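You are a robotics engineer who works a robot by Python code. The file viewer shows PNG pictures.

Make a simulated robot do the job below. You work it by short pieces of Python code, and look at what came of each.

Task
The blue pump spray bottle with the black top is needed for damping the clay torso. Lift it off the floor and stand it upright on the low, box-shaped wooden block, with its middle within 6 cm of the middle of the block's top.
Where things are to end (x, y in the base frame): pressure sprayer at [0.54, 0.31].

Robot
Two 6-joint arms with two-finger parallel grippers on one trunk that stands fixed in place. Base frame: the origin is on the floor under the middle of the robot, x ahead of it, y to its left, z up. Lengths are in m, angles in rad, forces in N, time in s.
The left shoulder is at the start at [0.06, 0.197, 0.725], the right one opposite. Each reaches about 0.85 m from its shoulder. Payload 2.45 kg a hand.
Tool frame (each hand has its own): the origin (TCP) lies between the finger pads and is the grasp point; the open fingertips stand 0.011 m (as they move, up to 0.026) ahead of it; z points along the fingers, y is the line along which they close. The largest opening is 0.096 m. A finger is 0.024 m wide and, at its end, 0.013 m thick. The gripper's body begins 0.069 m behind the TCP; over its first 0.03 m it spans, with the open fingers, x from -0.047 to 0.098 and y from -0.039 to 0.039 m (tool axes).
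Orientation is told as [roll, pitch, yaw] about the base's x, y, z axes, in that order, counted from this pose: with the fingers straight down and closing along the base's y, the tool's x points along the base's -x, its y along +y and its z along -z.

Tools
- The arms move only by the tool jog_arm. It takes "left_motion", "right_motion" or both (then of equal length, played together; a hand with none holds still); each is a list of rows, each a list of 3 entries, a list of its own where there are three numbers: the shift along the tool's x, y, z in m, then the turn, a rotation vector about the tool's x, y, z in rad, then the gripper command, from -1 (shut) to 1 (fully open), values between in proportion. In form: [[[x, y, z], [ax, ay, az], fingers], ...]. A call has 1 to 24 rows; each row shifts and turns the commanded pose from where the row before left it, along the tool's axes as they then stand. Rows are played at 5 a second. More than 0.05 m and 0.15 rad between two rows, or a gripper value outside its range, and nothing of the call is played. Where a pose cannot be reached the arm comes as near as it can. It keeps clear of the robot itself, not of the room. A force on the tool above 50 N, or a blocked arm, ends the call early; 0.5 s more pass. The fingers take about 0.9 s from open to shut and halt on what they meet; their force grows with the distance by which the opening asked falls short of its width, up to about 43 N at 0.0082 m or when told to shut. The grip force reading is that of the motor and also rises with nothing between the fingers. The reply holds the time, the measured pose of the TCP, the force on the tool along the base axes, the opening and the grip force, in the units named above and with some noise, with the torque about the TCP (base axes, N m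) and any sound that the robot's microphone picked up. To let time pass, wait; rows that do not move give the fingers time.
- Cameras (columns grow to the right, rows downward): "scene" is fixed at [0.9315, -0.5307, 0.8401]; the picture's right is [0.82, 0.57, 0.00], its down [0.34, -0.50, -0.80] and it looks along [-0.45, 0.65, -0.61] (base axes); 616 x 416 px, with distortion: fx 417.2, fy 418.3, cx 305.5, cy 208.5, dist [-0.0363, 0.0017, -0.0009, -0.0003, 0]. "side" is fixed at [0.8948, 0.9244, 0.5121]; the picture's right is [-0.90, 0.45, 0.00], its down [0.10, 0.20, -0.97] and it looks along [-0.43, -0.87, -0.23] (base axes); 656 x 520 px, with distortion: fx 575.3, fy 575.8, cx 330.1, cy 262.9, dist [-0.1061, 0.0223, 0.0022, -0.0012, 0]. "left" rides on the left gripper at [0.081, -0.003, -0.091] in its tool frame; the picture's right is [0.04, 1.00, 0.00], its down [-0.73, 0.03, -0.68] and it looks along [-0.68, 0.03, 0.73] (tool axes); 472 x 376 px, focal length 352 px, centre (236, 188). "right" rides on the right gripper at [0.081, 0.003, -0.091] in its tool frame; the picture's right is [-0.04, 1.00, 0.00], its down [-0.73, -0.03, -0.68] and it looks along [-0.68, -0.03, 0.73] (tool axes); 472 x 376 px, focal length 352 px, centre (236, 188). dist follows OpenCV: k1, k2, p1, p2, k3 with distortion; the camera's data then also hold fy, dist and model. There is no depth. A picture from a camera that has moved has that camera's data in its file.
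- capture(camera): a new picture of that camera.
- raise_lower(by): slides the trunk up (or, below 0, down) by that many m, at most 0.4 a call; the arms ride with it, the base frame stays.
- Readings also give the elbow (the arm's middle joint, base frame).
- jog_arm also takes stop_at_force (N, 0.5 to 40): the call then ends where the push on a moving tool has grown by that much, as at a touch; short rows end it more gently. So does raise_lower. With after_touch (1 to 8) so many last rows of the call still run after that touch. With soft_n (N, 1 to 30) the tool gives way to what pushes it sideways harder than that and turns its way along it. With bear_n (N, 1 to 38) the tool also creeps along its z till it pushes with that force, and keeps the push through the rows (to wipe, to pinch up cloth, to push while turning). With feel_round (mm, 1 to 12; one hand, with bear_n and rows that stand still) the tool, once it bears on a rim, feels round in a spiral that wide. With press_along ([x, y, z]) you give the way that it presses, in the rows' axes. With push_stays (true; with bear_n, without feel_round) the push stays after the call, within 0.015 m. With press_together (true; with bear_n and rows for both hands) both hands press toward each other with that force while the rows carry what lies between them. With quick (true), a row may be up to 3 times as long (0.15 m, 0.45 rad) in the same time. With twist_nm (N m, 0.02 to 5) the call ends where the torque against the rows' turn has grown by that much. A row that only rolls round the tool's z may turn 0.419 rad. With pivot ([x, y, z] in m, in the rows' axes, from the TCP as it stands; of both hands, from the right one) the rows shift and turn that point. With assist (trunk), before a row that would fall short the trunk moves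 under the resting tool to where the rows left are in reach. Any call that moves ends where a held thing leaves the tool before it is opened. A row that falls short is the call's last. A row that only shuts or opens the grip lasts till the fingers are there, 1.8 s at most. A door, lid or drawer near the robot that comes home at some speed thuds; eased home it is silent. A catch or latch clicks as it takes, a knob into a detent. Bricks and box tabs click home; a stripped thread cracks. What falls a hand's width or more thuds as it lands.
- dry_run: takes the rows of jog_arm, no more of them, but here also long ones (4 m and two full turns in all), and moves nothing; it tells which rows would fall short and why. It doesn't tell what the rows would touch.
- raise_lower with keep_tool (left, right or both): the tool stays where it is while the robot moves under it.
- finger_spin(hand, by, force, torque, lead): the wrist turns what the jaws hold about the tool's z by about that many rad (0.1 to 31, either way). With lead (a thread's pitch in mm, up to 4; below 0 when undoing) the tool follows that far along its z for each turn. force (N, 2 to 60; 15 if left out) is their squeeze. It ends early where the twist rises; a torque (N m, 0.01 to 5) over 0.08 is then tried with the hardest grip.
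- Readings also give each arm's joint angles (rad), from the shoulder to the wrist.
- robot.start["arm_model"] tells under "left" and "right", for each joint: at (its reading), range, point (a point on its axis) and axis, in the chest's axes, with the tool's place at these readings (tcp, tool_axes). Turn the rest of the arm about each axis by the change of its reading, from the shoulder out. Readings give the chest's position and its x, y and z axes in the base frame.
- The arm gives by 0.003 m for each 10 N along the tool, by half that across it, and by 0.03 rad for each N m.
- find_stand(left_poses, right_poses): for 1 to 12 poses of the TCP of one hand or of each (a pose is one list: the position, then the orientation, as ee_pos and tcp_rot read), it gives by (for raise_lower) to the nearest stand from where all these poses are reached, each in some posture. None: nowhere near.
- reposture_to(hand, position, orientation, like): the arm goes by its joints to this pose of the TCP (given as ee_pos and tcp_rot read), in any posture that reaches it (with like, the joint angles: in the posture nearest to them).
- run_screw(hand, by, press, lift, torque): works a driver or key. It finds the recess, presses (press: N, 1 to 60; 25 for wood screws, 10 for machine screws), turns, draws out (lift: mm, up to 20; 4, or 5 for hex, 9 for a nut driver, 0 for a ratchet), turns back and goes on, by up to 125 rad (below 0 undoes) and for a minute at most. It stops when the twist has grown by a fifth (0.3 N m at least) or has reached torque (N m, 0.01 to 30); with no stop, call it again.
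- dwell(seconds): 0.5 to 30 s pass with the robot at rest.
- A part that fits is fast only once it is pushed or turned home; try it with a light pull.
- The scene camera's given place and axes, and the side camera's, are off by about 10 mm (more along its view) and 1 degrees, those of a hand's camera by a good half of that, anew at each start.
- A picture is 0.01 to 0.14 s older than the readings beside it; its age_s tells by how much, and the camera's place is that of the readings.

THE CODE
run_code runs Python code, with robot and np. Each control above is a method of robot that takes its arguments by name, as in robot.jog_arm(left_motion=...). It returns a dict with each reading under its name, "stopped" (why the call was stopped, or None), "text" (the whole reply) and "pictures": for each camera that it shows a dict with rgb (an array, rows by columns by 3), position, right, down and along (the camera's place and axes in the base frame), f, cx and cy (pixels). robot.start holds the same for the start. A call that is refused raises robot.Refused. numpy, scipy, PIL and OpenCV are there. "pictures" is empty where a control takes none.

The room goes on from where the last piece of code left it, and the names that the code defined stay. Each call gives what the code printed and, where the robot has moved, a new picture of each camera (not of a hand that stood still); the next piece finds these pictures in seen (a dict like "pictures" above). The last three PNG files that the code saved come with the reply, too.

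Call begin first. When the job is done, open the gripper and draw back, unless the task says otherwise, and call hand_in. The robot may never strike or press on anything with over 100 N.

Request:
begin()

```text
The code runs in /workdir/runs/start0.
time_s: 0.0
left_ee_pos: [0.4079, 0.282, 0.5027]
left_tcp_rot: [0.001, 0.0, 0.0]
left_wrist_force: [0.3, -0.5, -0.1]
left_ft_torque: [-0.01, -0.03, -0.03]
left_finger_gap: 0.0961
left_grip_force: 0.0
left_joint angles: [0.225, 0.529, 0.0, 2.161, -0.775, 0.497, 0.471]
left_elbow: [0.2533, 0.3309, 0.9628]
right_ee_pos: [0.5269, -0.099, 0.5196]
right_tcp_rot: [0.001, 0.0, 0.0]
right_wrist_force: [-0.2, 0.1, 0.1]
right_ft_torque: [0.01, 0.01, 0.04]
right_finger_gap: 0.0962
right_grip_force: 0.1
right_joint angles: [-0.206, 0.864, 0.0, 1.634, -0.496, 0.784, 0.586]
right_elbow: [0.3317, -0.2089, 0.9265]
trunk travel left (down, up): [-0.2, 0.39]
chest position: [0.0006, 0.0, 0.7234]
chest axes: [[1.0, -0.0002, -0.0007], [0.0002, 1.0, 0.0], [0.0007, 0.0, 1.0]]
at 0 s; pictures: scene, right, left, side
```

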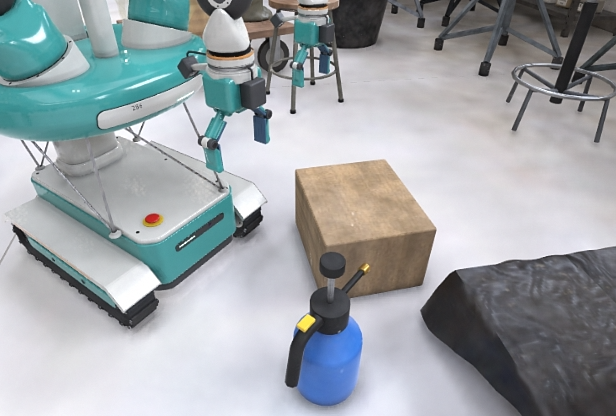

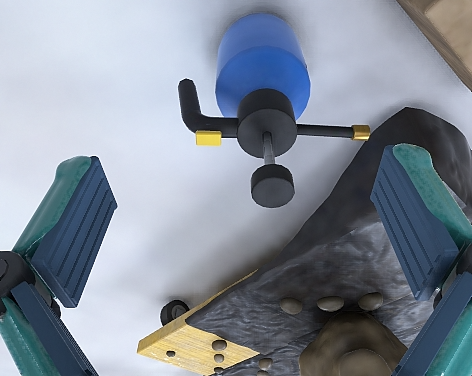

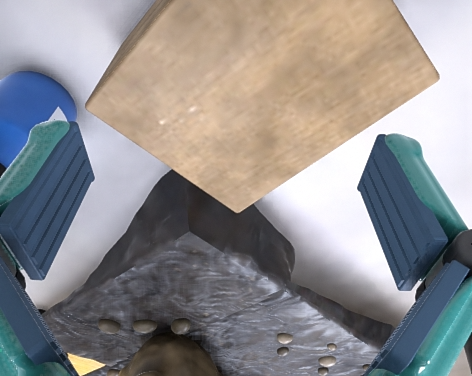

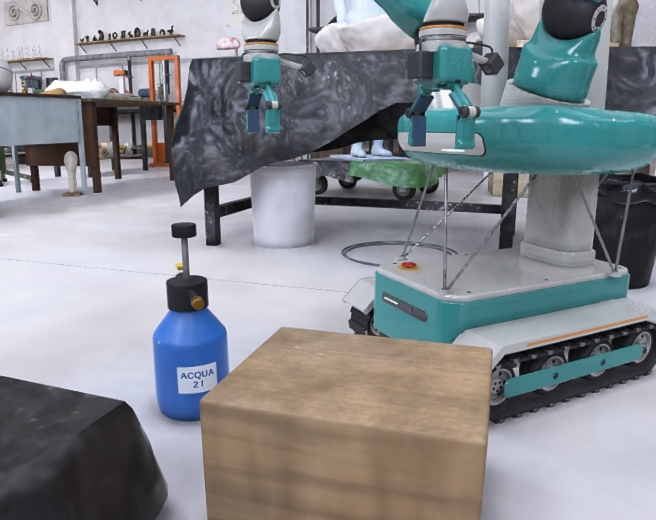

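```python
import cv2, json
from PIL import Image
print(robot.start.keys())
for k,p in robot.start['pictures'].items():
    print(k,{a:(b if a!='rgb' else b.shape) for a,b in p.items()})
print(robot.start['arm_model'])
P0=robot.start['pictures']
def crop(p,box,s,name):
    im=Image.fromarray(p['rgb'].astype(np.uint8)).crop(box)
    im=im.resize((im.width*s,im.height*s),Image.BICUBIC); im.save(name)
crop(P0['scene'],(260,230,400,416),5,'a.png')
crop(P0['side'],(130,205,270,435),4,'b.png')
crop(P0['right'],(160,0,390,220),4,'c.png')
```

```text
dict_keys(['stopped', 'text', 'time_s', 'left_ee_pos', 'left_tcp_rot', 'left_wrist_force', 'left_ft_torque', 'left_finger_gap', 'left_grip_force', 'left_joint angles', 'left_elbow', 'right_ee_pos', 'right_tcp_rot', 'right_wrist_force', 'right_ft_torque', 'right_finger_gap', 'right_grip_force', 'right_joint angles', 'right_elbow', 'trunk travel left (down, up)', 'chest position', 'chest axes', 'pictures', 'arm_model'])
scene {'position': array([ 0.9315, -0.5307,  0.8401]), 'right': array([0.8234, 0.5674, 0.    ]), 'down': array([ 0.344 , -0.4993, -0.7952]), 'along': array([-0.4512,  0.6548, -0.6064]), 'f': 417.2, 'cx': 305.5, 'cy': 208.5, 'fy': 418.3, 'dist': array([-0.0363,  0.0017, -0.0009, -0.0003,  0.    ]), 'model': 'radial', 'age_s': 0.119, 'rgb': (416, 616, 3)}
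right {'position': array([ 0.4467, -0.0968,  0.6106]), 'right': array([ 3.940e-02,  9.992e-01, -3.000e-04]), 'down': array([ 0.7341, -0.0287,  0.6785]), 'along': array([ 0.678 , -0.027 , -0.7346]), 'f': 352.1, 'cx': 236.0, 'cy': 188.0, 'age_s': 0.015, 'rgb': (376, 472, 3)}
left {'position': array([0.3262, 0.2791, 0.5937]), 'right': array([-4.050e-02,  9.992e-01, -4.000e-04]), 'down': array([0.7322, 0.0299, 0.6805]), 'along': array([ 0.6799,  0.0273, -0.7328]), 'f': 352.1, 'cx': 236.0, 'cy': 188.0, 'age_s': 0.049, 'rgb': (376, 472, 3)}
side {'position': array([0.8948, 0.9244, 0.5121]), 'right': array([-0.8953,  0.4455,  0.    ]), 'down': array([ 0.1011,  0.2031, -0.9739]), 'along': array([-0.4338, -0.872 , -0.2269]), 'f': 575.3, 'cx': 330.1, 'cy': 262.9, 'fy': 575.8, 'dist': array([-0.1061,  0.0223,  0.0022, -0.0012,  0.    ]), 'model': 'radial', 'age_s': 0.093, 'rgb': (520, 656, 3)}
{'left': {'at': [0.22532, 0.52901, 0.0, 2.16142, -0.7751, 0.49742, 0.47124], 'range': [[-2.25147, 2.25147], [-1.46608, 2.05949], [0.0, 0.0], [0.03491, 2.56563], [-2.86234, 2.86234], [-2.00713, 2.00713], [-3.00197, 3.00197]], 'point': [[0.0596, 0.143, -0.147], [0.0595, 0.1972, 0.0015], [0.1089, 0.2376, 0.0791], [0.2539, 0.332, 0.2411], [0.3239, 0.3242, 0.173], [0.4064, 0.2822, 0.0026], [0.4064, 0.2821, -0.0674]], 'axis': [[-0.0006, 0.3429, 0.9394], [-0.2232, 0.9156, -0.3344], [0.0, 0.0, 0.0], [-0.2232, 0.9156, -0.3344], [-0.4256, 0.2171, 0.8785], [0.4542, 0.8909, -0.0001], [-0.0005, 0.0004, 1.0]], 'slides': [False, False, False, False, False, False, False], 'tcp': [0.4065, 0.2821, -0.219], 'tool_axes': [[-1.0, 0.0003, -0.0005], [0.0003, 1.0, -0.0003], [0.0005, -0.0004, -1.0]]}, 'right': {'at': [-0.20665, 0.86394, 0.0, 1.63345, -0.49585, 0.78278, 0.58591], 'range': [[-2.25147, 2.25147], [-1.46608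, 2.05949], [0.0, 0.0], [0.03491, 2.56563], [-2.86234, 2.86234], [-2.00713, 2.00713], [-3.00197, 3.00197]], 'point': [[0.0596, -0.143, -0.147], [0.0595, -0.1972, 0.0015], [0.1342, -0.2049, 0.0682], [0.3311, -0.209, 0.2002], [0.4125, -0.1753, 0.1575], [0.5266, -0.0997, 0.0201], [0.5267, -0.0996, -0.0499]], 'axis': [[0.0006, 0.3429, -0.9394], [-0.2054, 0.9194, 0.3355], [0.0, 0.0, 0.0], [-0.2054, 0.9194, 0.3355], [0.5883, 0.3899, -0.7085], [-0.5528, 0.8333, -0.0004], [0.0008, 0.0001, -1.0]], 'slides': [False, False, False, False, False, False, False], 'tcp': [0.5268, -0.0996, -0.2015], 'tool_axes': [[-1.0, 0.0001, -0.0008], [0.0001, 1.0, 0.0001], [0.0008, 0.0001, -1.0]]}}
at 0 s; pictures: a.png, b.png, c.png
```

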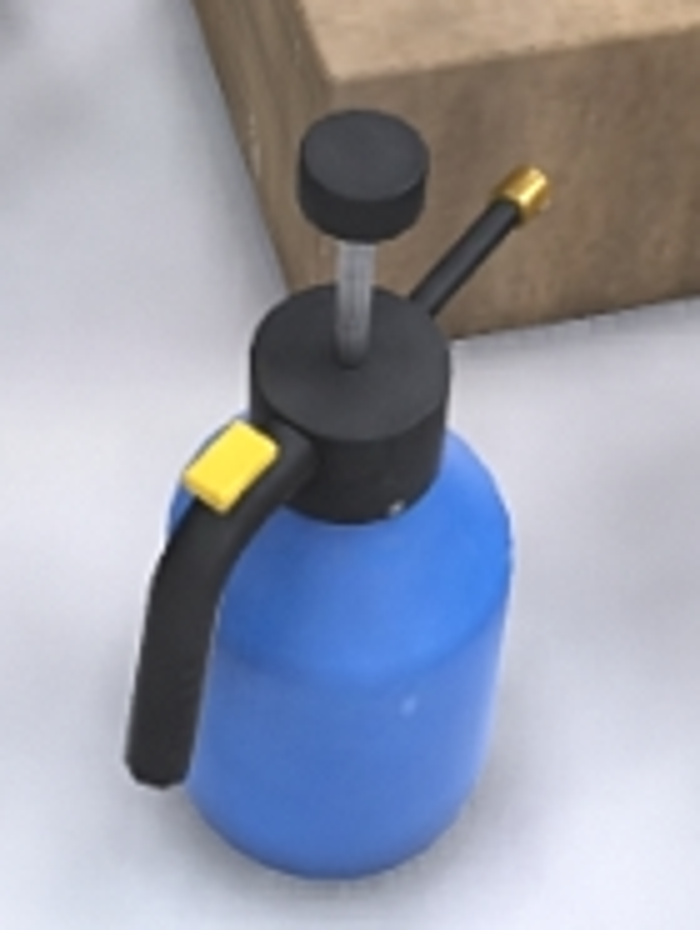

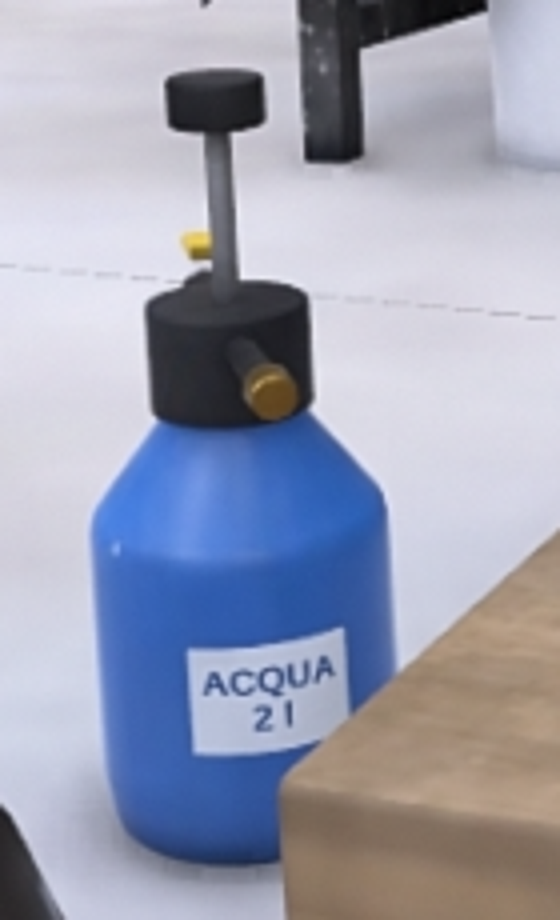

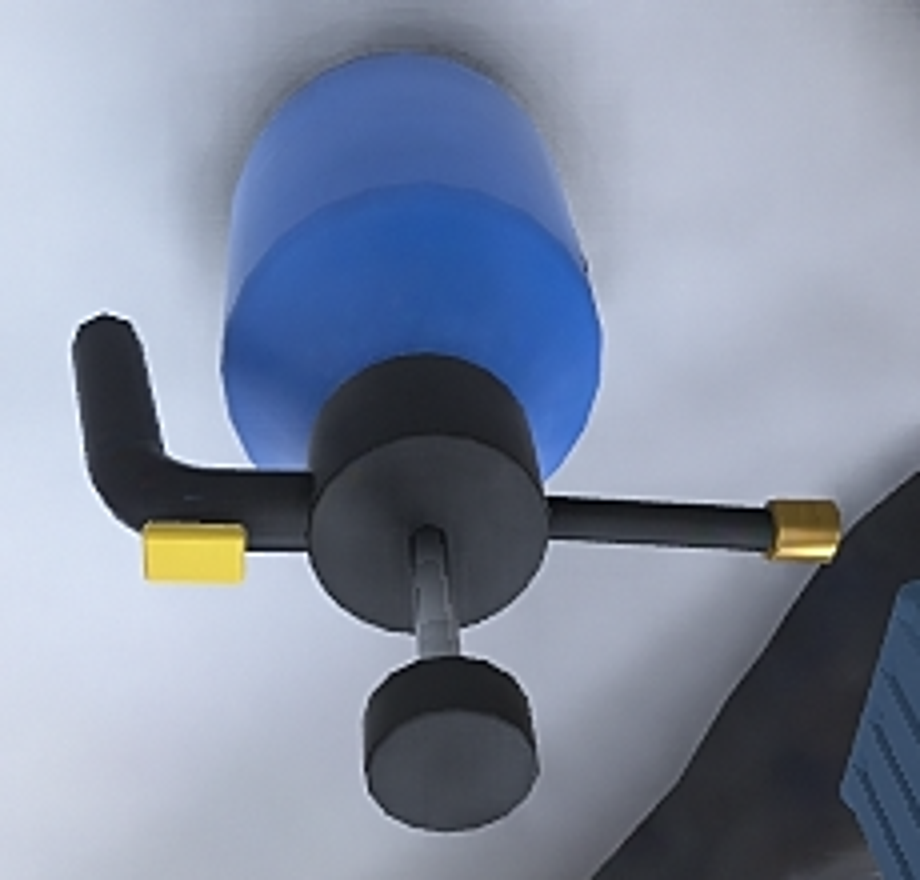

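```python
def ray(p,u,v):
    f=p['f'];fy=p.get('fy',f)
    if 'dist' in p:
        K=np.array([[f,0,p['cx']],[0,fy,p['cy']],[0,0,1]])
        x,y=cv2.undistortPoints(np.array([[[u,v]]],float),K,np.array(p['dist'],float))[0,0]
    else: x,y=(u-p['cx'])/f,(v-p['cy'])/fy
    d=x*np.array(p['right'])+y*np.array(p['down'])+np.array(p['along'])
    return np.array(p['position']),d/np.linalg.norm(d)
def proj(p,X):
    X=np.array(X,float)-p['position']
    c=np.array([X@p['right'],X@p['down'],X@p['along']])
    x,y=c[0]/c[2],c[1]/c[2]
    if 'dist' in p:
        k1,k2,p1,p2,k3=p['dist'];r=x*x+y*y
        x,y=x*(1+k1*r+k2*r*r)+2*p1*x*y+p2*(r+2*x*x), y*(1+k1*r+k2*r*r)+p1*(r+2*y*y)+2*p2*x*y
    return np.array([p['cx']+p['f']*x,p['cy']+p.get('fy',p['f'])*y])
def tri(obs):
    A=np.zeros((3,3));b=np.zeros(3);R=[ray(*o) for o in obs]
    for o,d in R:
        M=np.eye(3)-np.outer(d,d);A+=M;b+=M@o
    X=np.linalg.solve(A,b)
    return X.round(4),[round(float(np.linalg.norm(np.cross(X-o,d))),4) for o,d in R]
def onz(p,u,v,z):
    o,d=ray(p,u,v);return (o+d*(z-o[2])/d[2]).round(4)
S,D,R_,L_=P0['scene'],P0['side'],P0['right'],P0['left']
sc=lambda x,y:(S,260+x/5,230+y/5)
sd=lambda x,y:(D,130+x/4,205+y/4)
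rc=lambda x,y:(R_,160+x/4,y/4)
for n,o in dict(knob=[sc(363,152),sd(214,80),rc(451,770)],cap=[sc(350,362),sd(226,302),rc(428,533)],
    noz=[sc(530,185),sd(270,392),rc(835,533)],btn=[sc(230,462),sd(203,240),rc(194,555)],hend=[sc(158,770),rc(105,335)]).items():
    print(n,tri(o))
# block corners
print('A',tri([(S,296,170),(D,491,349)]))
print('B',tri([(S,385,160),(D,489,440),(L_,440,78)]))
print('C',tri([(S,436,229),(D,200,402),(L_,238,212)]))
print('D',tri([(S,326,246),(D,281,327),(L_,85,108)]))
crop(P0['scene'],(280,140,460,320),5,'a.png')
crop(P0['side'],(180,300,520,520),3,'b.png')
```

```text
knob (array([ 0.685 , -0.0782,  0.3492]), [0.0112, 0.0016, 0.0115])
cap (array([ 0.6854, -0.0795,  0.2459]), [0.0128, 0.0033, 0.0126])
noz (array([0.6942, 0.0454, 0.2402]), [0.0139, 0.002, 0.0133])
btn (array([ 0.6809, -0.1501,  0.259 ]), [0.0126, 0.0041, 0.0129])
hend (array([ 0.6808, -0.1917,  0.1121]), [0.0127, 0.0127])
A (array([0.3182, 0.3095, 0.1899]), [0.0012, 0.0012])
B (array([0.5057, 0.5211, 0.1929]), [0.0096, 0.0044, 0.0093])
C (array([0.7541, 0.2935, 0.19  ]), [0.0064, 0.0046, 0.0062])
D (array([0.5674, 0.0872, 0.1904]), [0.0049, 0.0049, 0.006])
at 0 s; pictures: a.png, b.png
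```

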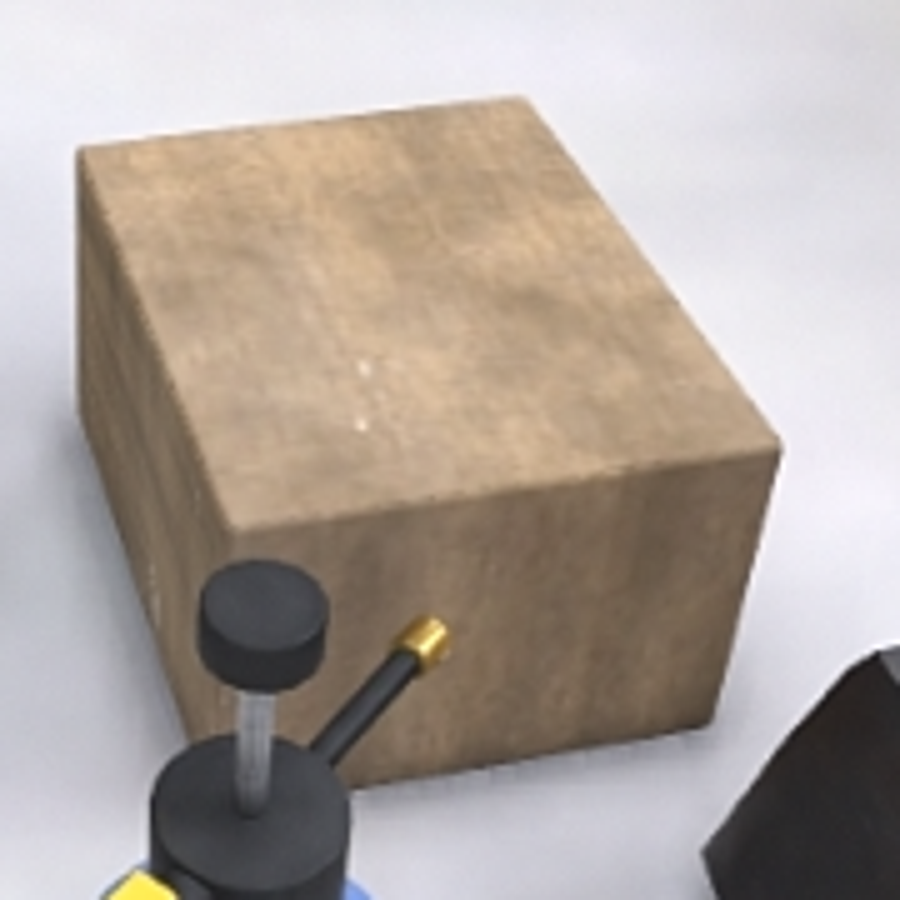

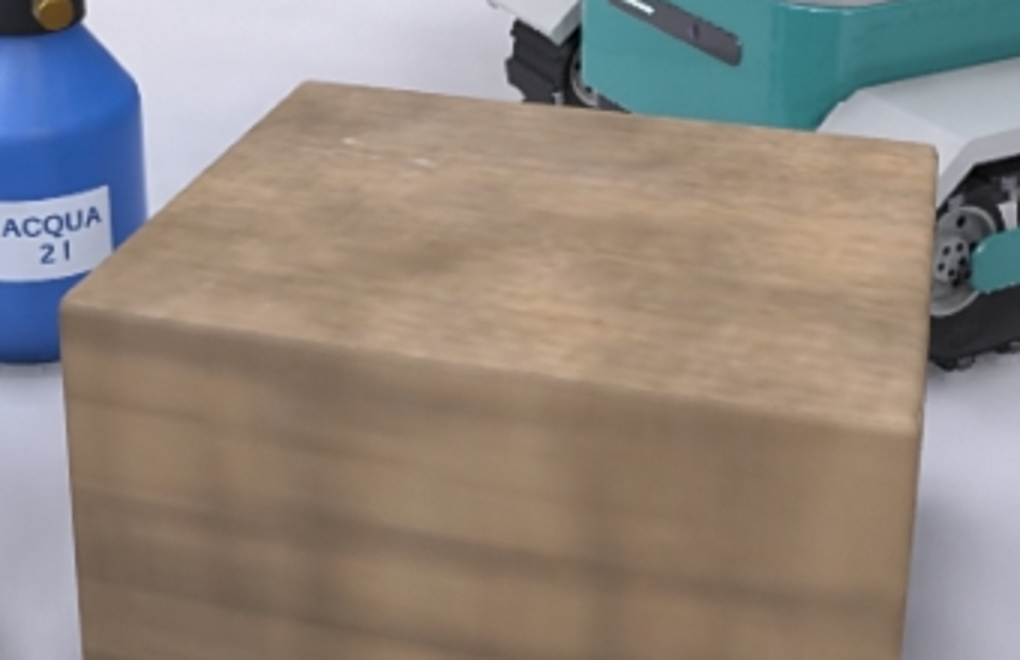

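```python
crop(P0['scene'],(160,0,350,190),5,'a.png')
crop(P0['side'],(220,0,520,160),4,'b.png')
for c in ['scene','side']:
  for h in ['left','right']:
    print(c,h,proj(P0[c],robot.start[h+'_ee_pos']),proj(P0[c],P0[h]['position']))
```

```text
scene left [318.30451143  72.37423469] [288.53668379  26.64026893]
scene right [249.76875875 145.22048708] [206.54977186  78.17457331]
side left [440.24410894 137.38018553] [487.63817095  72.27009598]
side right [261.31230444 125.79662857] [301.28635723  76.51474653]
at 0 s; pictures: a.png, b.png
```

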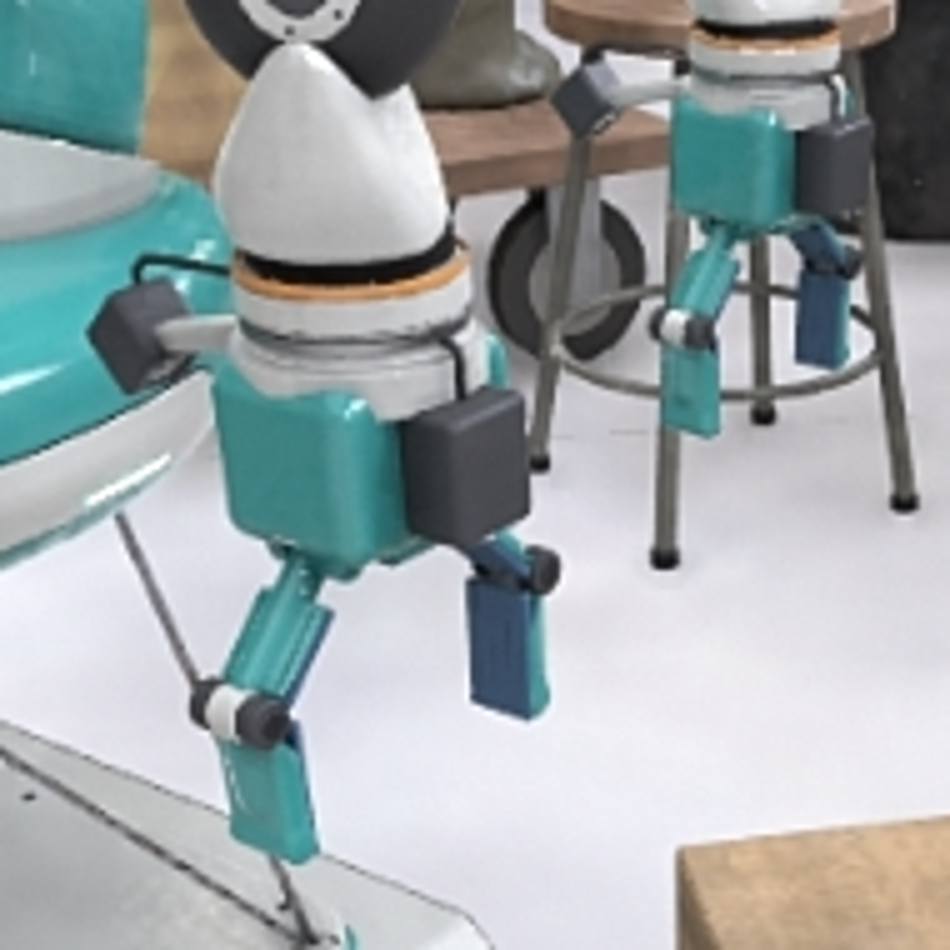

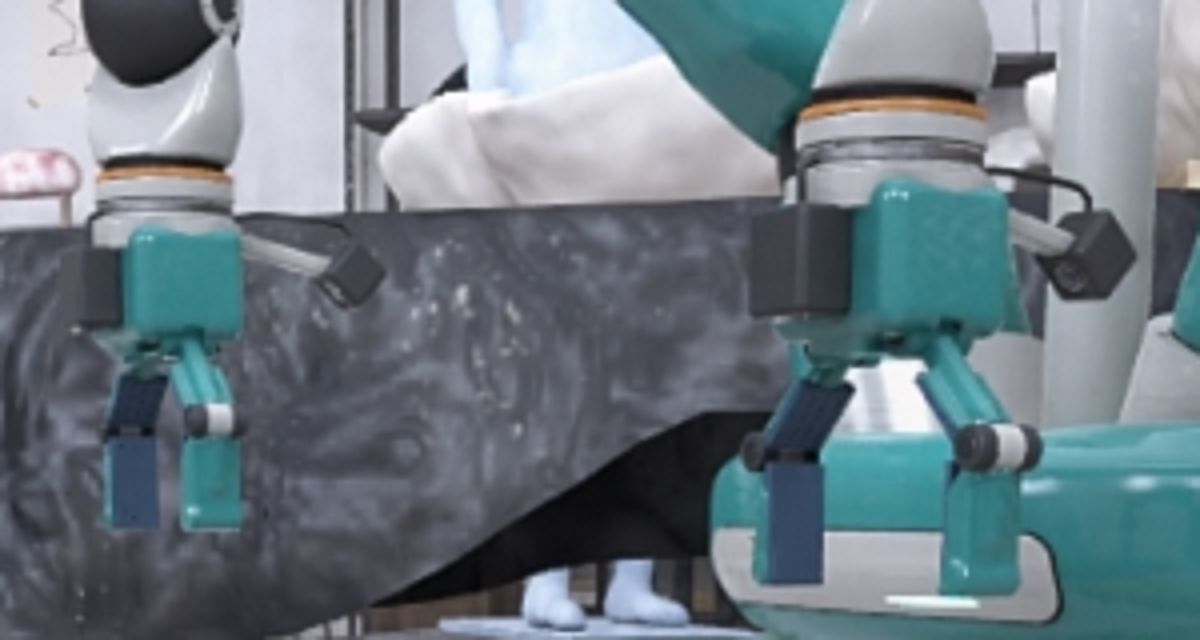

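```python
from scipy.spatial.transform import Rotation as Ro
R0=np.diag([-1.,1,-1])
def Rof(rpy): return Ro.from_euler('xyz',rpy).as_matrix()@R0
def rpyof(R): return Ro.from_matrix(R@R0.T).as_euler('xyz')
last=dict(robot.start)
grip={'left':1.0,'right':1.0}
def upd(r):
    for k,v in r.items():
        if k not in('pictures',): last[k]=v
    return r
def pose(h): return np.array(last[h+'_ee_pos'],float),Rof(last[h+'_tcp_rot'])
def mkrows(p0,Ra,p1,Rb,g,ds=0.03,da=0.1,n=None,ease=False):
    p0=np.array(p0,float);p1=np.array(p1,float)
    rv=Ro.from_matrix(Ra.T@Rb).as_rotvec()
    if n is None: n=max(1,int(np.ceil(max(np.linalg.norm(p1-p0)/ds,np.linalg.norm(rv)/da))))
    t=np.linspace(0,1,n+1)
    if ease: t=0.5-0.5*np.cos(np.pi*t)
    rows=[]
    for i in range(n):
        Ri=Ra@Ro.from_rotvec(rv*t[i]).as_matrix();dt=t[i+1]-t[i]
        rows.append([(Ri.T@(p1-p0)*dt).tolist(),(rv*dt).tolist(),float(g)])
    return rows
def show(r,h):
    print(h,'stopped',r.get('stopped'),*[f"{k}={r.get(h+'_'+k)}" for k in('ee_pos','tcp_rot','wrist_force','ft_torque','finger_gap','grip_force','joint angles','elbow')],'chest',r.get('chest position'))
def goto(h,p,R=None,dry=False,ds=0.03,da=0.1,n=None,ease=False,**kw):
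    p0,Ra=pose(h)
    if R is None:R=Ra
    rows=mkrows(p0,Ra,p,R,grip[h],ds,da,n,ease)
    if dry:
        r=robot.dry_run(**{h+'_motion':rows[:24]});print(len(rows),r['text']);return r
    for i in range(0,len(rows),24):
        r=upd(robot.jog_arm(**{h+'_motion':rows[i:i+24]},**kw))
        if r['stopped']:break
    show(r,h);return r
goto('right',[0.47,-0.14,0.40],Rof([0,-0.45,0.15]),dry=True)
goto('right',[0.55,-0.27,0.48],Rof([0,0,0.9]),dry=True)
goto('left',[0.56,0.08,0.48],Rof([0,0,-0.9]),dry=True)
```

```text
5 every row is in reach
10 every row is in reach
10 every row is in reach
at 0 s; pictures: scene, side
```

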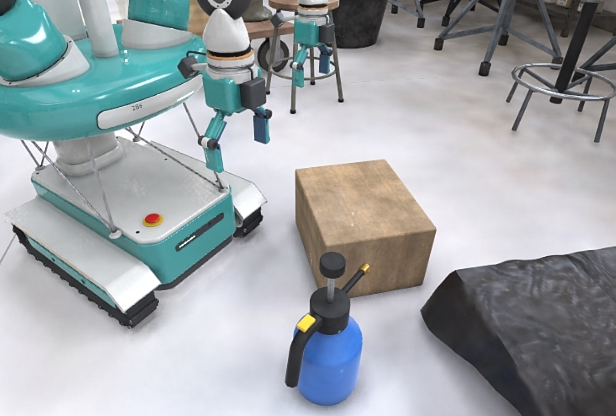

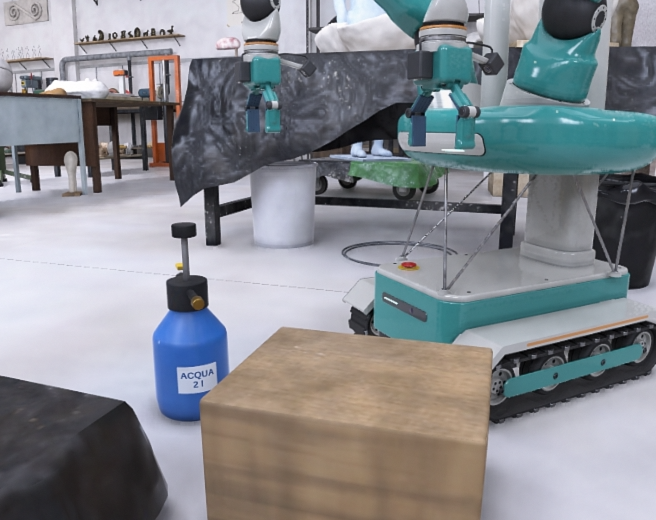

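```python
V={}
r=goto('right',[0.50,-0.10,0.36],Rof([0,-0.35,0.1]))
V['r1']=robot.capture(camera='right')['pictures']['right']
crop(V['r1'],(0,0,472,376),2,'a.png')
```

```text
right stopped None ee_pos=[0.501, -0.1008, 0.363] tcp_rot=[0.0, -0.348, 0.101] wrist_force=[-0.3, 0.8, 0.5] ft_torque=[0.01, -0.02, 0.02] finger_gap=0.0962 grip_force=0.1 joint angles=[-0.086, 1.133, 0.0, 1.965, -2.279, 0.433, 2.197] elbow=[0.3791, -0.2085, 0.8387] chest [0.0005, 0.0, 0.7234]
at 2 s; pictures: scene, right, side, a.png
```

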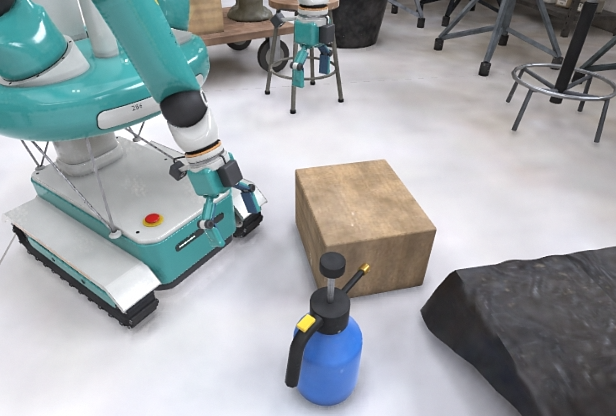

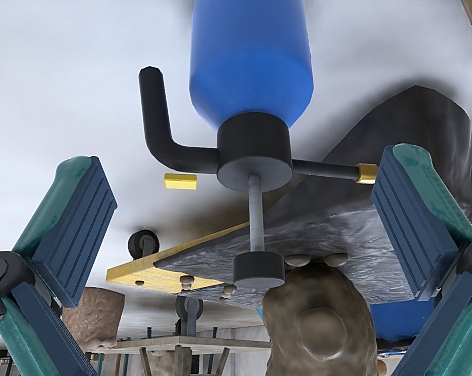

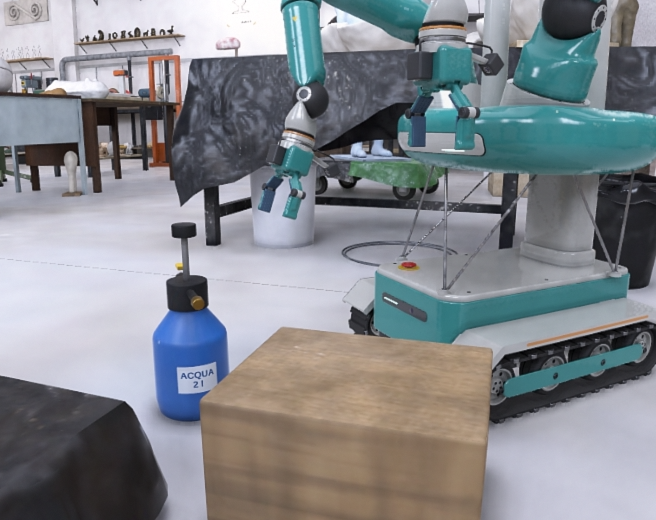

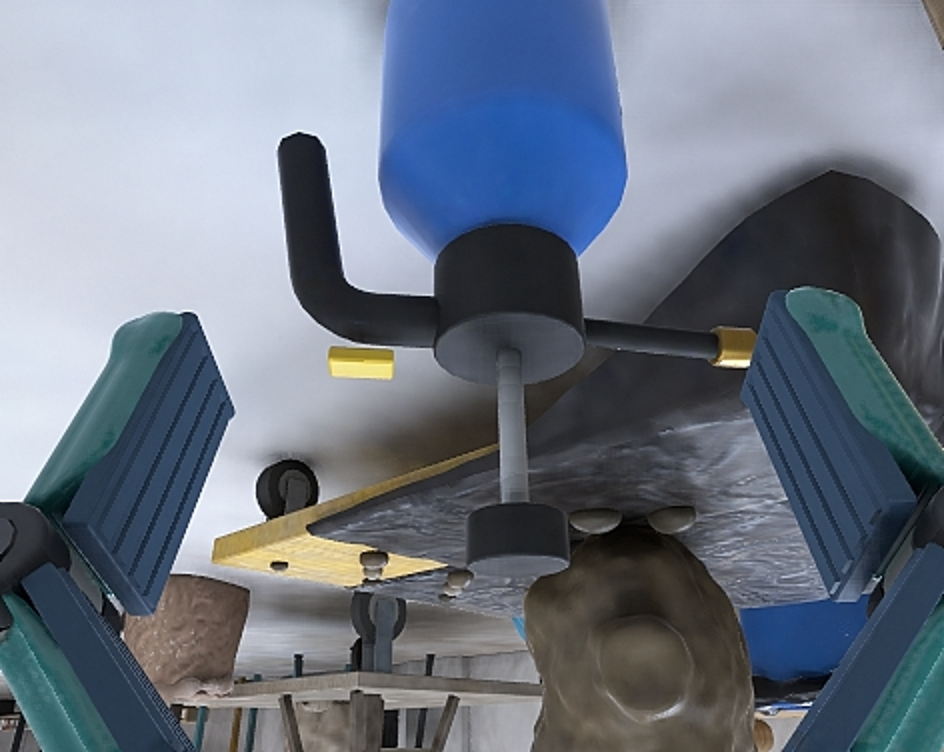

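```python
r=goto('right',[0.50,-0.16,0.46],Rof([0,0,0.4]))
r=goto('right',[0.56,-0.25,0.44],Rof([0,0,0.9]))
V['r2']=robot.capture(camera='right')['pictures']['right']
r=goto('right',[0.48,-0.33,0.56],Rof([0,0,0.6]))
r=goto('left',[0.56,0.08,0.44],Rof([0,0,-0.9]))
V['l1']=robot.capture(camera='left')['pictures']['left']
crop(V['r2'],(0,0,472,376),2,'a.png');crop(V['l1'],(0,0,472,376),2,'b.png')
```

```text
right stopped None ee_pos=[0.5007, -0.1605, 0.459] tcp_rot=[0.0, -0.003, 0.4] wrist_force=[0.6, -0.3, 0.8] ft_torque=[0.02, 0.01, 0.01] finger_gap=0.0962 grip_force=0.0 joint angles=[-0.045, 0.878, 0.0, 1.798, -0.667, 0.585, 0.229] elbow=[0.3394, -0.252, 0.9069] chest [0.0006, 0.0, 0.7234]
right stopped None ee_pos=[0.5572, -0.2493, 0.4401] tcp_rot=[0.0, 0.005, 0.899] wrist_force=[0.4, 0.6, 0.0] ft_torque=[0.0, 0.0, 0.02] finger_gap=0.0962 grip_force=0.1 joint angles=[0.138, 0.972, 0.0, 1.492, -0.557, 0.709, -0.606] elbow=[0.355, -0.2896, 0.8616] chest [0.0006, 0.0, 0.7234]
right stopped None ee_pos=[0.4811, -0.3299, 0.5597] tcp_rot=[0.001, -0.006, 0.599] wrist_force=[0.3, 0.8, -0.5] ft_torque=[0.03, 0.03, -0.03] finger_gap=0.0962 grip_force=0.1 joint angles=[0.248, 0.534, 0.0, 1.792, -0.483, 0.782, -0.508] elbow=[0.253, -0.3364, 0.9639] chest [0.0007, 0.0, 0.7234]
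left stopped None ee_pos=[0.5594, 0.0808, 0.4417] tcp_rot=[-0.001, -0.003, -0.903] wrist_force=[0.3, 0.8, 0.8] ft_torque=[-0.01, 0.0, 0.03] finger_gap=0.0961 grip_force=0.0 joint angles=[-0.178, 1.105, 0.0, 1.433, -0.522, 0.738, -0.312] elbow=[0.3678, 0.1862, 0.8585] chest [0.0006, -0.0001, 0.7234]
at 10 s; pictures: scene, right, left, side, a.png, b.png
```

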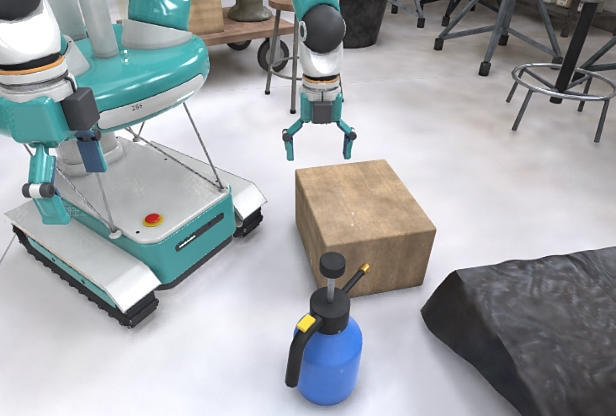

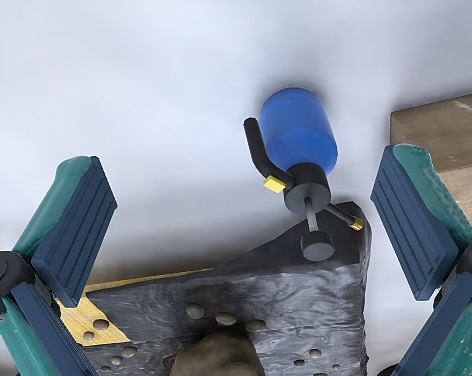

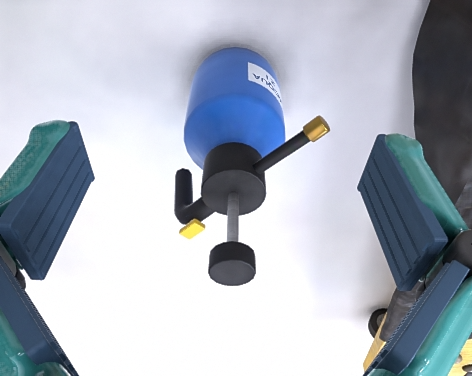

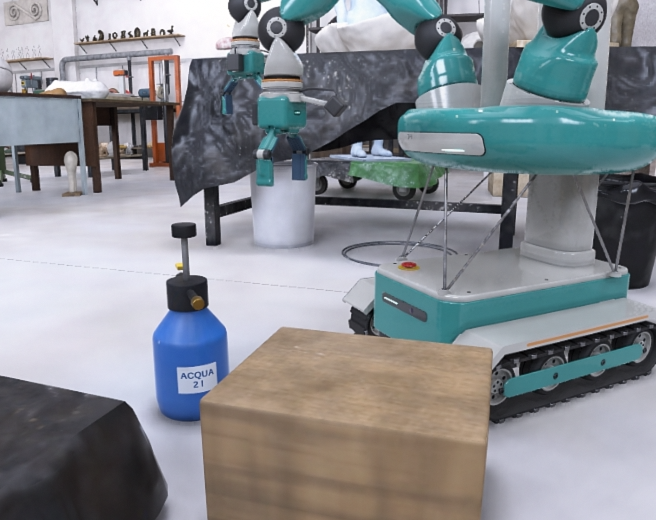

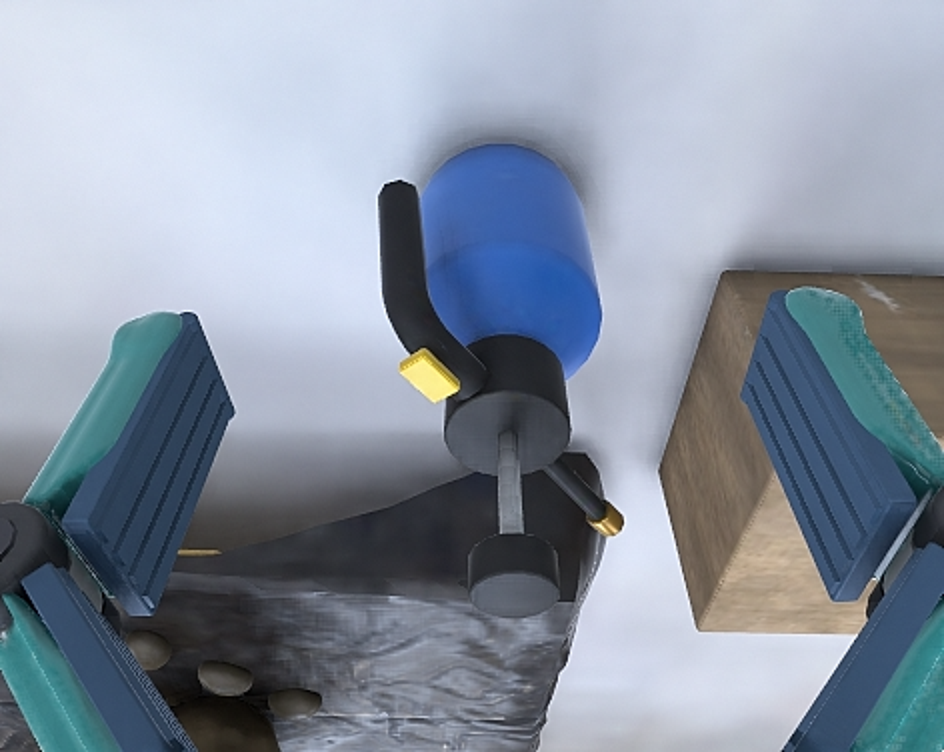

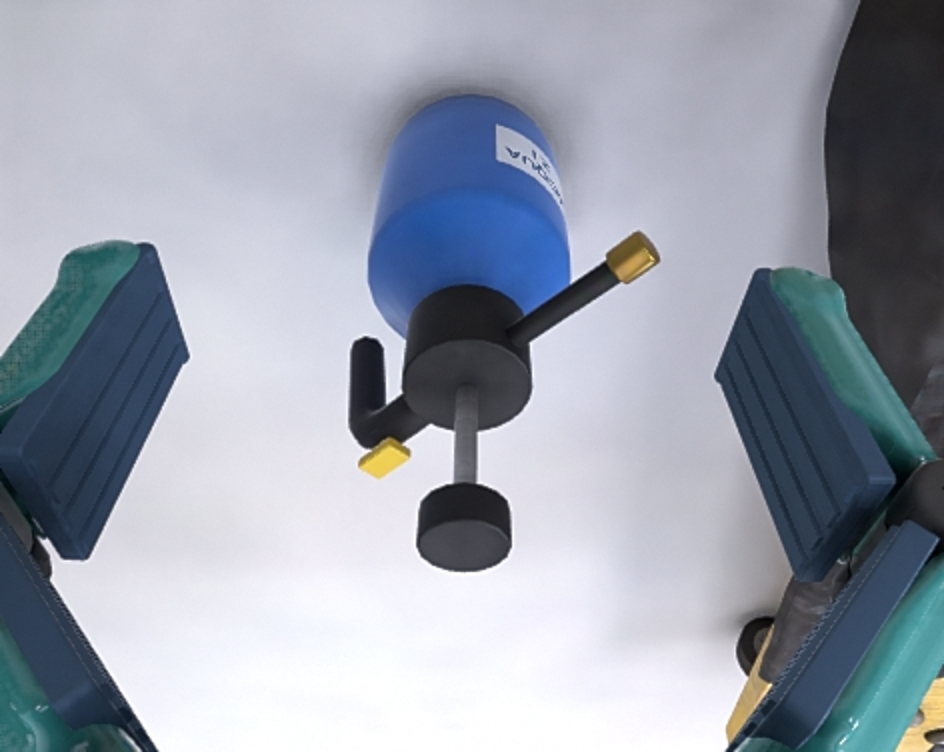

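```python
h=lambda k,x,y:(V[k],x/2-.5,y/2-.5)
rc=lambda x,y:(R_,160+x/4-.5,y/4-.5)
F=dict(knob=[rc(451,770),h('r1',518,566),h('r2',514,593),h('l1',464,545)],
 cap=[rc(428,533),h('r1',509,349),h('r2',507,432),h('l1',467,386)],
 brass=[rc(803,531),h('r1',736,347),h('r2',606,520),h('l1',633,257)],
 btn=[rc(194,555),h('r1',362,368),h('r2',427,378),h('l1',384,460)],
 hend=[rc(105,335),h('r1',301,146),h('r2',399,195),h('l1',367,350)],
 nozroot=[rc(548,517),h('r1',585,332),h('l1',515,337)])
for n,o in F.items(): print(n,tri(o),'right only',tri(o[:-1]))
X=tri(F['cap'])[0]
for k,w in (('r1',152),('r2',126),('l1',130)):
    p=V[k];print(k,'cap dia',w/2/p['f']*((X-p['position'])@p['along']))
X=tri(F['knob'])[0]
for k,w in (('r1',104),('r2',92),('l1',95)):
    p=V[k];print(k,'knob dia',w/2/p['f']*((X-p['position'])@p['along']))
```

```text
knob (array([ 0.6845, -0.0711,  0.3537]), [0.0045, 0.0018, 0.0012, 0.0054]) right only (array([ 0.6868, -0.0709,  0.3545]), [0.0024, 0.0006, 0.0028])
cap (array([ 0.6846, -0.0703,  0.2497]), [0.0043, 0.0027, 0.0015, 0.0058]) right only (array([ 0.6864, -0.0706,  0.2506]), [0.0024, 0.001, 0.003])
brass (array([0.6924, 0.0457, 0.2434]), [0.0044, 0.0011, 0.0011, 0.0044]) right only (array([0.6946, 0.0463, 0.2433]), [0.0027, 0.0003, 0.0027])
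btn (array([ 0.6802, -0.1401,  0.2632]), [0.0045, 0.003, 0.0017, 0.0075]) right only (array([ 0.6832, -0.1404,  0.2639]), [0.0019, 0.001, 0.0027])
hend (array([ 0.6763, -0.1797,  0.1295]), [0.0032, 0.0035, 0.0012, 0.0068]) right only (array([ 0.6777, -0.1804,  0.1316]), [0.0016, 0.001, 0.0021])
nozroot (array([ 0.6865, -0.0319,  0.2399]), [0.0045, 0.0015, 0.0056]) right only (array([ 0.6942, -0.031 ,  0.2364]), [0.0001, 0.0001])
r1 cap dia 0.07319855063902299
r2 cap dia 0.07325120755467196
l1 cap dia 0.07312570888952001
r1 knob dia 0.042996175631922755
r2 knob dia 0.043379636978131214
l1 knob dia 0.04318982490769667
at 10 s; pictures: none, as the robot has not moved
```

```python
from scipy.spatial import cKDTree
def box(x,y,z,s=0.003):
    g=[np.linspace(a,b,max(2,int(abs(b-a)/s)+1)) for a,b in(x,y,z)]
    return np.stack(np.meshgrid(*g),-1).reshape(-1,3)
def gripper(gap):
    dz=0.0 if gap>0.09 else 0.008
    G={}
    for s in(1,-1):
        hy=gap/2
        a=box((-.012,.012),(s*hy,s*(hy+.014)),(-.032+dz,.011+dz))
        k=box((-.019,.019),(s*(hy+.003),s*(hy+.022)),(-.043+dz,-.024+dz))
        pr=np.concatenate([box((-.013,.013),(s*(y-.011),s*(y+.011)),(z,z+.001)) for y,z in zip(np.linspace(hy+.01,.03,14),np.linspace(-.035+dz,-.069,14))])
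        G['f%+d'%s]=np.concatenate([a,k,pr])
    G['body']=box((-.047,.035),(-.04,.04),(-.2,-.069),.005)
    G['cam']=np.concatenate([box((.065,.11),(-.022,.022),(-.125,-.069),.004),box((.03,.08),(-.012,.012),(-.14,-.1),.004)])
    return G
def seg(P,a,b,r):
    a=np.array(a);b=np.array(b);t=np.clip((P-a)@(b-a)/((b-a)@(b-a)),0,1)
    return (np.linalg.norm(P-a-t[:,None]*(b-a),axis=1)-r).min()
def cyl(P,r,z0,z1):
    dr=np.hypot(P[:,0],P[:,1])-r;dz=np.maximum(z0-P[:,2],P[:,2]-z1)
    return (np.hypot(np.maximum(dr,0),np.maximum(dz,0))+np.minimum(np.maximum(dr,dz),0)).min()
def clear(P): # sprayer frame: nozzle along +x
    return dict(knob=cyl(P,.022,.33,.355),rod=cyl(P,.006,.25,.33),noz=seg(P,(.03,0,.234),(.122,0,.244),.009),
      han=min(seg(P,(-.03,0,.235),(-.09,0,.232),.012),seg(P,(-.1,0,.22),(-.11,0,.125),.012)),btn=seg(P,(-.058,0,.261),(-.082,0,.261),.009),
      sh=min(cyl(P,r,0,z) for r,z in zip(np.linspace(.034,.063,8),np.linspace(.2,.155,8))))
def Rg(yaw,th): return Rof([0,-th,yaw])
res=[]
for dl in(20,25,30,35,40):
  for th in(40,45,50,55,60):
    R=Rg(np.radians(180+dl),np.radians(th));w={}
    for gap in(.096,.073):
      for n,P in gripper(gap).items():
        Q=P@R.T+np.array([0,0,.228])
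        for m,v in clear(Q).items(): w[n+'-'+m]=min(v,w.get(n+'-'+m,9))
    s=sorted(w.items(),key=lambda a:a[1])[:4]
    print(dl,th,[(a,round(b*1000)) for a,b in s])
```

```text
20 40 [('body-rod', 2), ('body-knob', 3), ('cam-noz', 3), ('f+1-sh', 6)]
20 45 [('body-noz', 4), ('cam-noz', 6), ('f+1-sh', 7), ('f-1-sh', 7)]
20 50 [('body-noz', -3), ('f+1-noz', 7), ('f-1-sh', 7), ('f+1-sh', 7)]
20 55 [('body-noz', -7), ('f+1-noz', 3), ('f+1-sh', 8), ('f-1-sh', 8)]
20 60 [('body-noz', -8), ('f+1-noz', -1), ('f+1-sh', 9), ('f-1-sh', 9)]
25 40 [('body-rod', 2), ('body-knob', 3), ('f+1-sh', 6), ('f-1-sh', 6)]
25 45 [('body-noz', 3), ('f+1-sh', 7), ('f-1-sh', 7), ('f+1-noz', 7)]
25 50 [('body-noz', -3), ('f+1-noz', 4), ('f+1-sh', 7), ('f-1-sh', 7)]
25 55 [('body-noz', -8), ('f+1-noz', 0), ('f-1-sh', 8), ('f+1-sh', 8)]
25 60 [('body-noz', -8), ('f+1-noz', -3), ('f+1-sh', 9), ('f-1-sh', 9)]
30 40 [('body-rod', 2), ('body-knob', 3), ('f+1-sh', 6), ('f-1-sh', 6)]
30 45 [('body-noz', 3), ('f+1-noz', 4), ('f+1-sh', 7), ('f-1-sh', 7)]
30 50 [('body-noz', -3), ('f+1-noz', 1), ('f+1-sh', 7), ('f-1-sh', 7)]
30 55 [('body-noz', -5), ('f+1-noz', -2), ('f-1-sh', 8), ('f+1-sh', 8)]
30 60 [('body-noz', -7), ('f+1-noz', -6), ('f+1-sh', 9), ('f-1-sh', 9)]
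35 40 [('body-rod', 2), ('body-knob', 3), ('f+1-noz', 4), ('f+1-sh', 6)]
35 45 [('f+1-noz', 1), ('body-noz', 6), ('f+1-sh', 7), ('f-1-sh', 7)]
35 50 [('f+1-noz', -2), ('body-noz', 3), ('f-1-sh', 7), ('f+1-sh', 7)]
35 55 [('f+1-noz', -5), ('body-noz', 1), ('f-1-han', 7), ('f+1-sh', 8)]
35 60 [('f+1-noz', -8), ('body-noz', 0), ('f-1-han', 6), ('f+1-sh', 9)]
40 40 [('f+1-noz', 0), ('body-rod', 2), ('body-knob', 3), ('f+1-sh', 6)]
40 45 [('f+1-noz', -3), ('f-1-han', 6), ('f+1-sh', 7), ('f-1-sh', 7)]
40 50 [('f+1-noz', -4), ('f-1-han', 5), ('f+1-sh', 7), ('f-1-sh', 7)]
40 55 [('f+1-noz', -7), ('f-1-han', 3), ('body-noz', 8), ('f+1-sh', 8)]
40 60 [('f+1-noz', -9), ('f-1-han', 3), ('body-noz', 6), ('f+1-sh', 9)]
at 10 s; pictures: none, as the robot has not moved
```

```python
GG={g:gripper(g) for g in(.096,.073)}
res=[]
for dl in(15,20,25,30):
 for th in(42,45,48,51):
  for z,bk in((.234,0),(.238,.004),(.241,.007)):
    R=Rg(np.radians(180+dl),np.radians(th));w={}
    T=np.array([bk*np.cos(np.radians(dl)),bk*np.sin(np.radians(dl)),z])
    for gap in GG:
      for n,P in GG[gap].items():
        for m,v in clear(P@R.T+T).items(): w[n+'-'+m]=min(v,w.get(n+'-'+m,9))
    s=sorted(w.items(),key=lambda a:a[1])[:4]
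    res.append((s[0][1],dl,th,z,bk,[(a,round(b*1000)) for a,b in s]))
for x in sorted(res,reverse=True)[:16]:print(x[1:])
for x in sorted([q for q in res if q[3]==.238],reverse=True)[:5]:print(x[1:])
```

```text
(25, 48, 0.241, 0.007, [('body-knob', 9), ('body-noz', 11), ('f+1-noz', 12), ('cam-noz', 14)])
(25, 48, 0.238, 0.004, [('body-noz', 9), ('body-knob', 9), ('f+1-noz', 11), ('f-1-han', 13)])
(30, 48, 0.241, 0.007, [('f+1-noz', 8), ('body-knob', 9), ('f-1-han', 12), ('body-noz', 12)])
(25, 51, 0.241, 0.007, [('body-noz', 7), ('f+1-noz', 11), ('body-knob', 13), ('f-1-han', 15)])
(30, 48, 0.238, 0.004, [('f+1-noz', 7), ('body-noz', 9), ('body-knob', 9), ('f-1-han', 11)])
(20, 51, 0.241, 0.007, [('cam-noz', 7), ('body-noz', 8), ('body-knob', 13), ('f+1-noz', 14)])
(30, 51, 0.241, 0.007, [('f+1-noz', 6), ('body-noz', 9), ('f-1-han', 12), ('body-knob', 13)])
(30, 51, 0.238, 0.004, [('body-noz', 6), ('f+1-noz', 6), ('f-1-han', 10), ('body-knob', 13)])
(20, 48, 0.234, 0, [('cam-noz', 6), ('body-noz', 6), ('body-knob', 10), ('f+1-noz', 12)])
(25, 45, 0.238, 0.004, [('body-knob', 5), ('f+1-noz', 13), ('cam-noz', 13), ('body-noz', 13)])
(30, 45, 0.238, 0.004, [('body-knob', 5), ('f+1-noz', 8), ('f-1-han', 11), ('body-noz', 13)])
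(20, 48, 0.241, 0.007, [('cam-noz', 5), ('body-knob', 9), ('body-noz', 12), ('f+1-noz', 15)])
(30, 48, 0.234, 0, [('body-noz', 5), ('f+1-noz', 7), ('f-1-han', 9), ('body-knob', 10)])
(25, 48, 0.234, 0, [('body-noz', 5), ('f+1-noz', 10), ('body-knob', 10), ('f-1-han', 12)])
(25, 45, 0.234, 0, [('body-knob', 5), ('body-noz', 9), ('body-rod', 10), ('f+1-noz', 11)])
(30, 45, 0.234, 0, [('body-knob', 5), ('f+1-noz', 8), ('body-noz', 9), ('f-1-han', 9)])
(25, 48, 0.238, 0.004, [('body-noz', 9), ('body-knob', 9), ('f+1-noz', 11), ('f-1-han', 13)])
(30, 48, 0.238, 0.004, [('f+1-noz', 7), ('body-noz', 9), ('body-knob', 9), ('f-1-han', 11)])
(30, 51, 0.238, 0.004, [('body-noz', 6), ('f+1-noz', 6), ('f-1-han', 10), ('body-knob', 13)])
(25, 45, 0.238, 0.004, [('body-knob', 5), ('f+1-noz', 13), ('cam-noz', 13), ('body-noz', 13)])
(30, 45, 0.238, 0.004, [('body-knob', 5), ('f+1-noz', 8), ('f-1-han', 11), ('body-noz', 13)])
at 10 s; pictures: none, as the robot has not moved
```

```python
C=np.array([.685,-.071]);yaw=np.radians(86.3+25-180);th=np.radians(48)
RG=Rg(yaw,th);ah=np.array([np.cos(yaw),np.sin(yaw),0])
TG=np.array([*C,.238])-.004*ah
pre=TG-.12*RG[:,2]
ps=lambda p,R:[list(map(float,p)),list(map(float,rpyof(R)))]
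print(TG,pre,rpyof(RG))
for name,L in dict(grasp=[ps(TG,RG),ps(pre,RG)],lift=[ps(TG,RG),ps(pre,RG),ps(TG+[0,0,.25],RG)],
   all=[ps(TG,RG),ps(pre,RG),ps(TG+[0,0,.25],RG),ps([.54,.31,.48],Rg(-.8,th)),ps([.54,.31,.425],Rg(-.8,th))]).items():
    try: print(name,robot.find_stand(left_poses=L)['text'])
    except robot.Refused as e: print(e)
```

```text
[ 0.683547   -0.06727324  0.238     ] [0.6511532  0.01581255 0.31829567] [-1.11022302e-16 -8.37758041e-01 -1.19904120e+00]
a pose must be a list of 6 entries
a pose must be a list of 6 entries
a pose must be a list of 6 entries
at 10 s; pictures: none, as the robot has not moved
```

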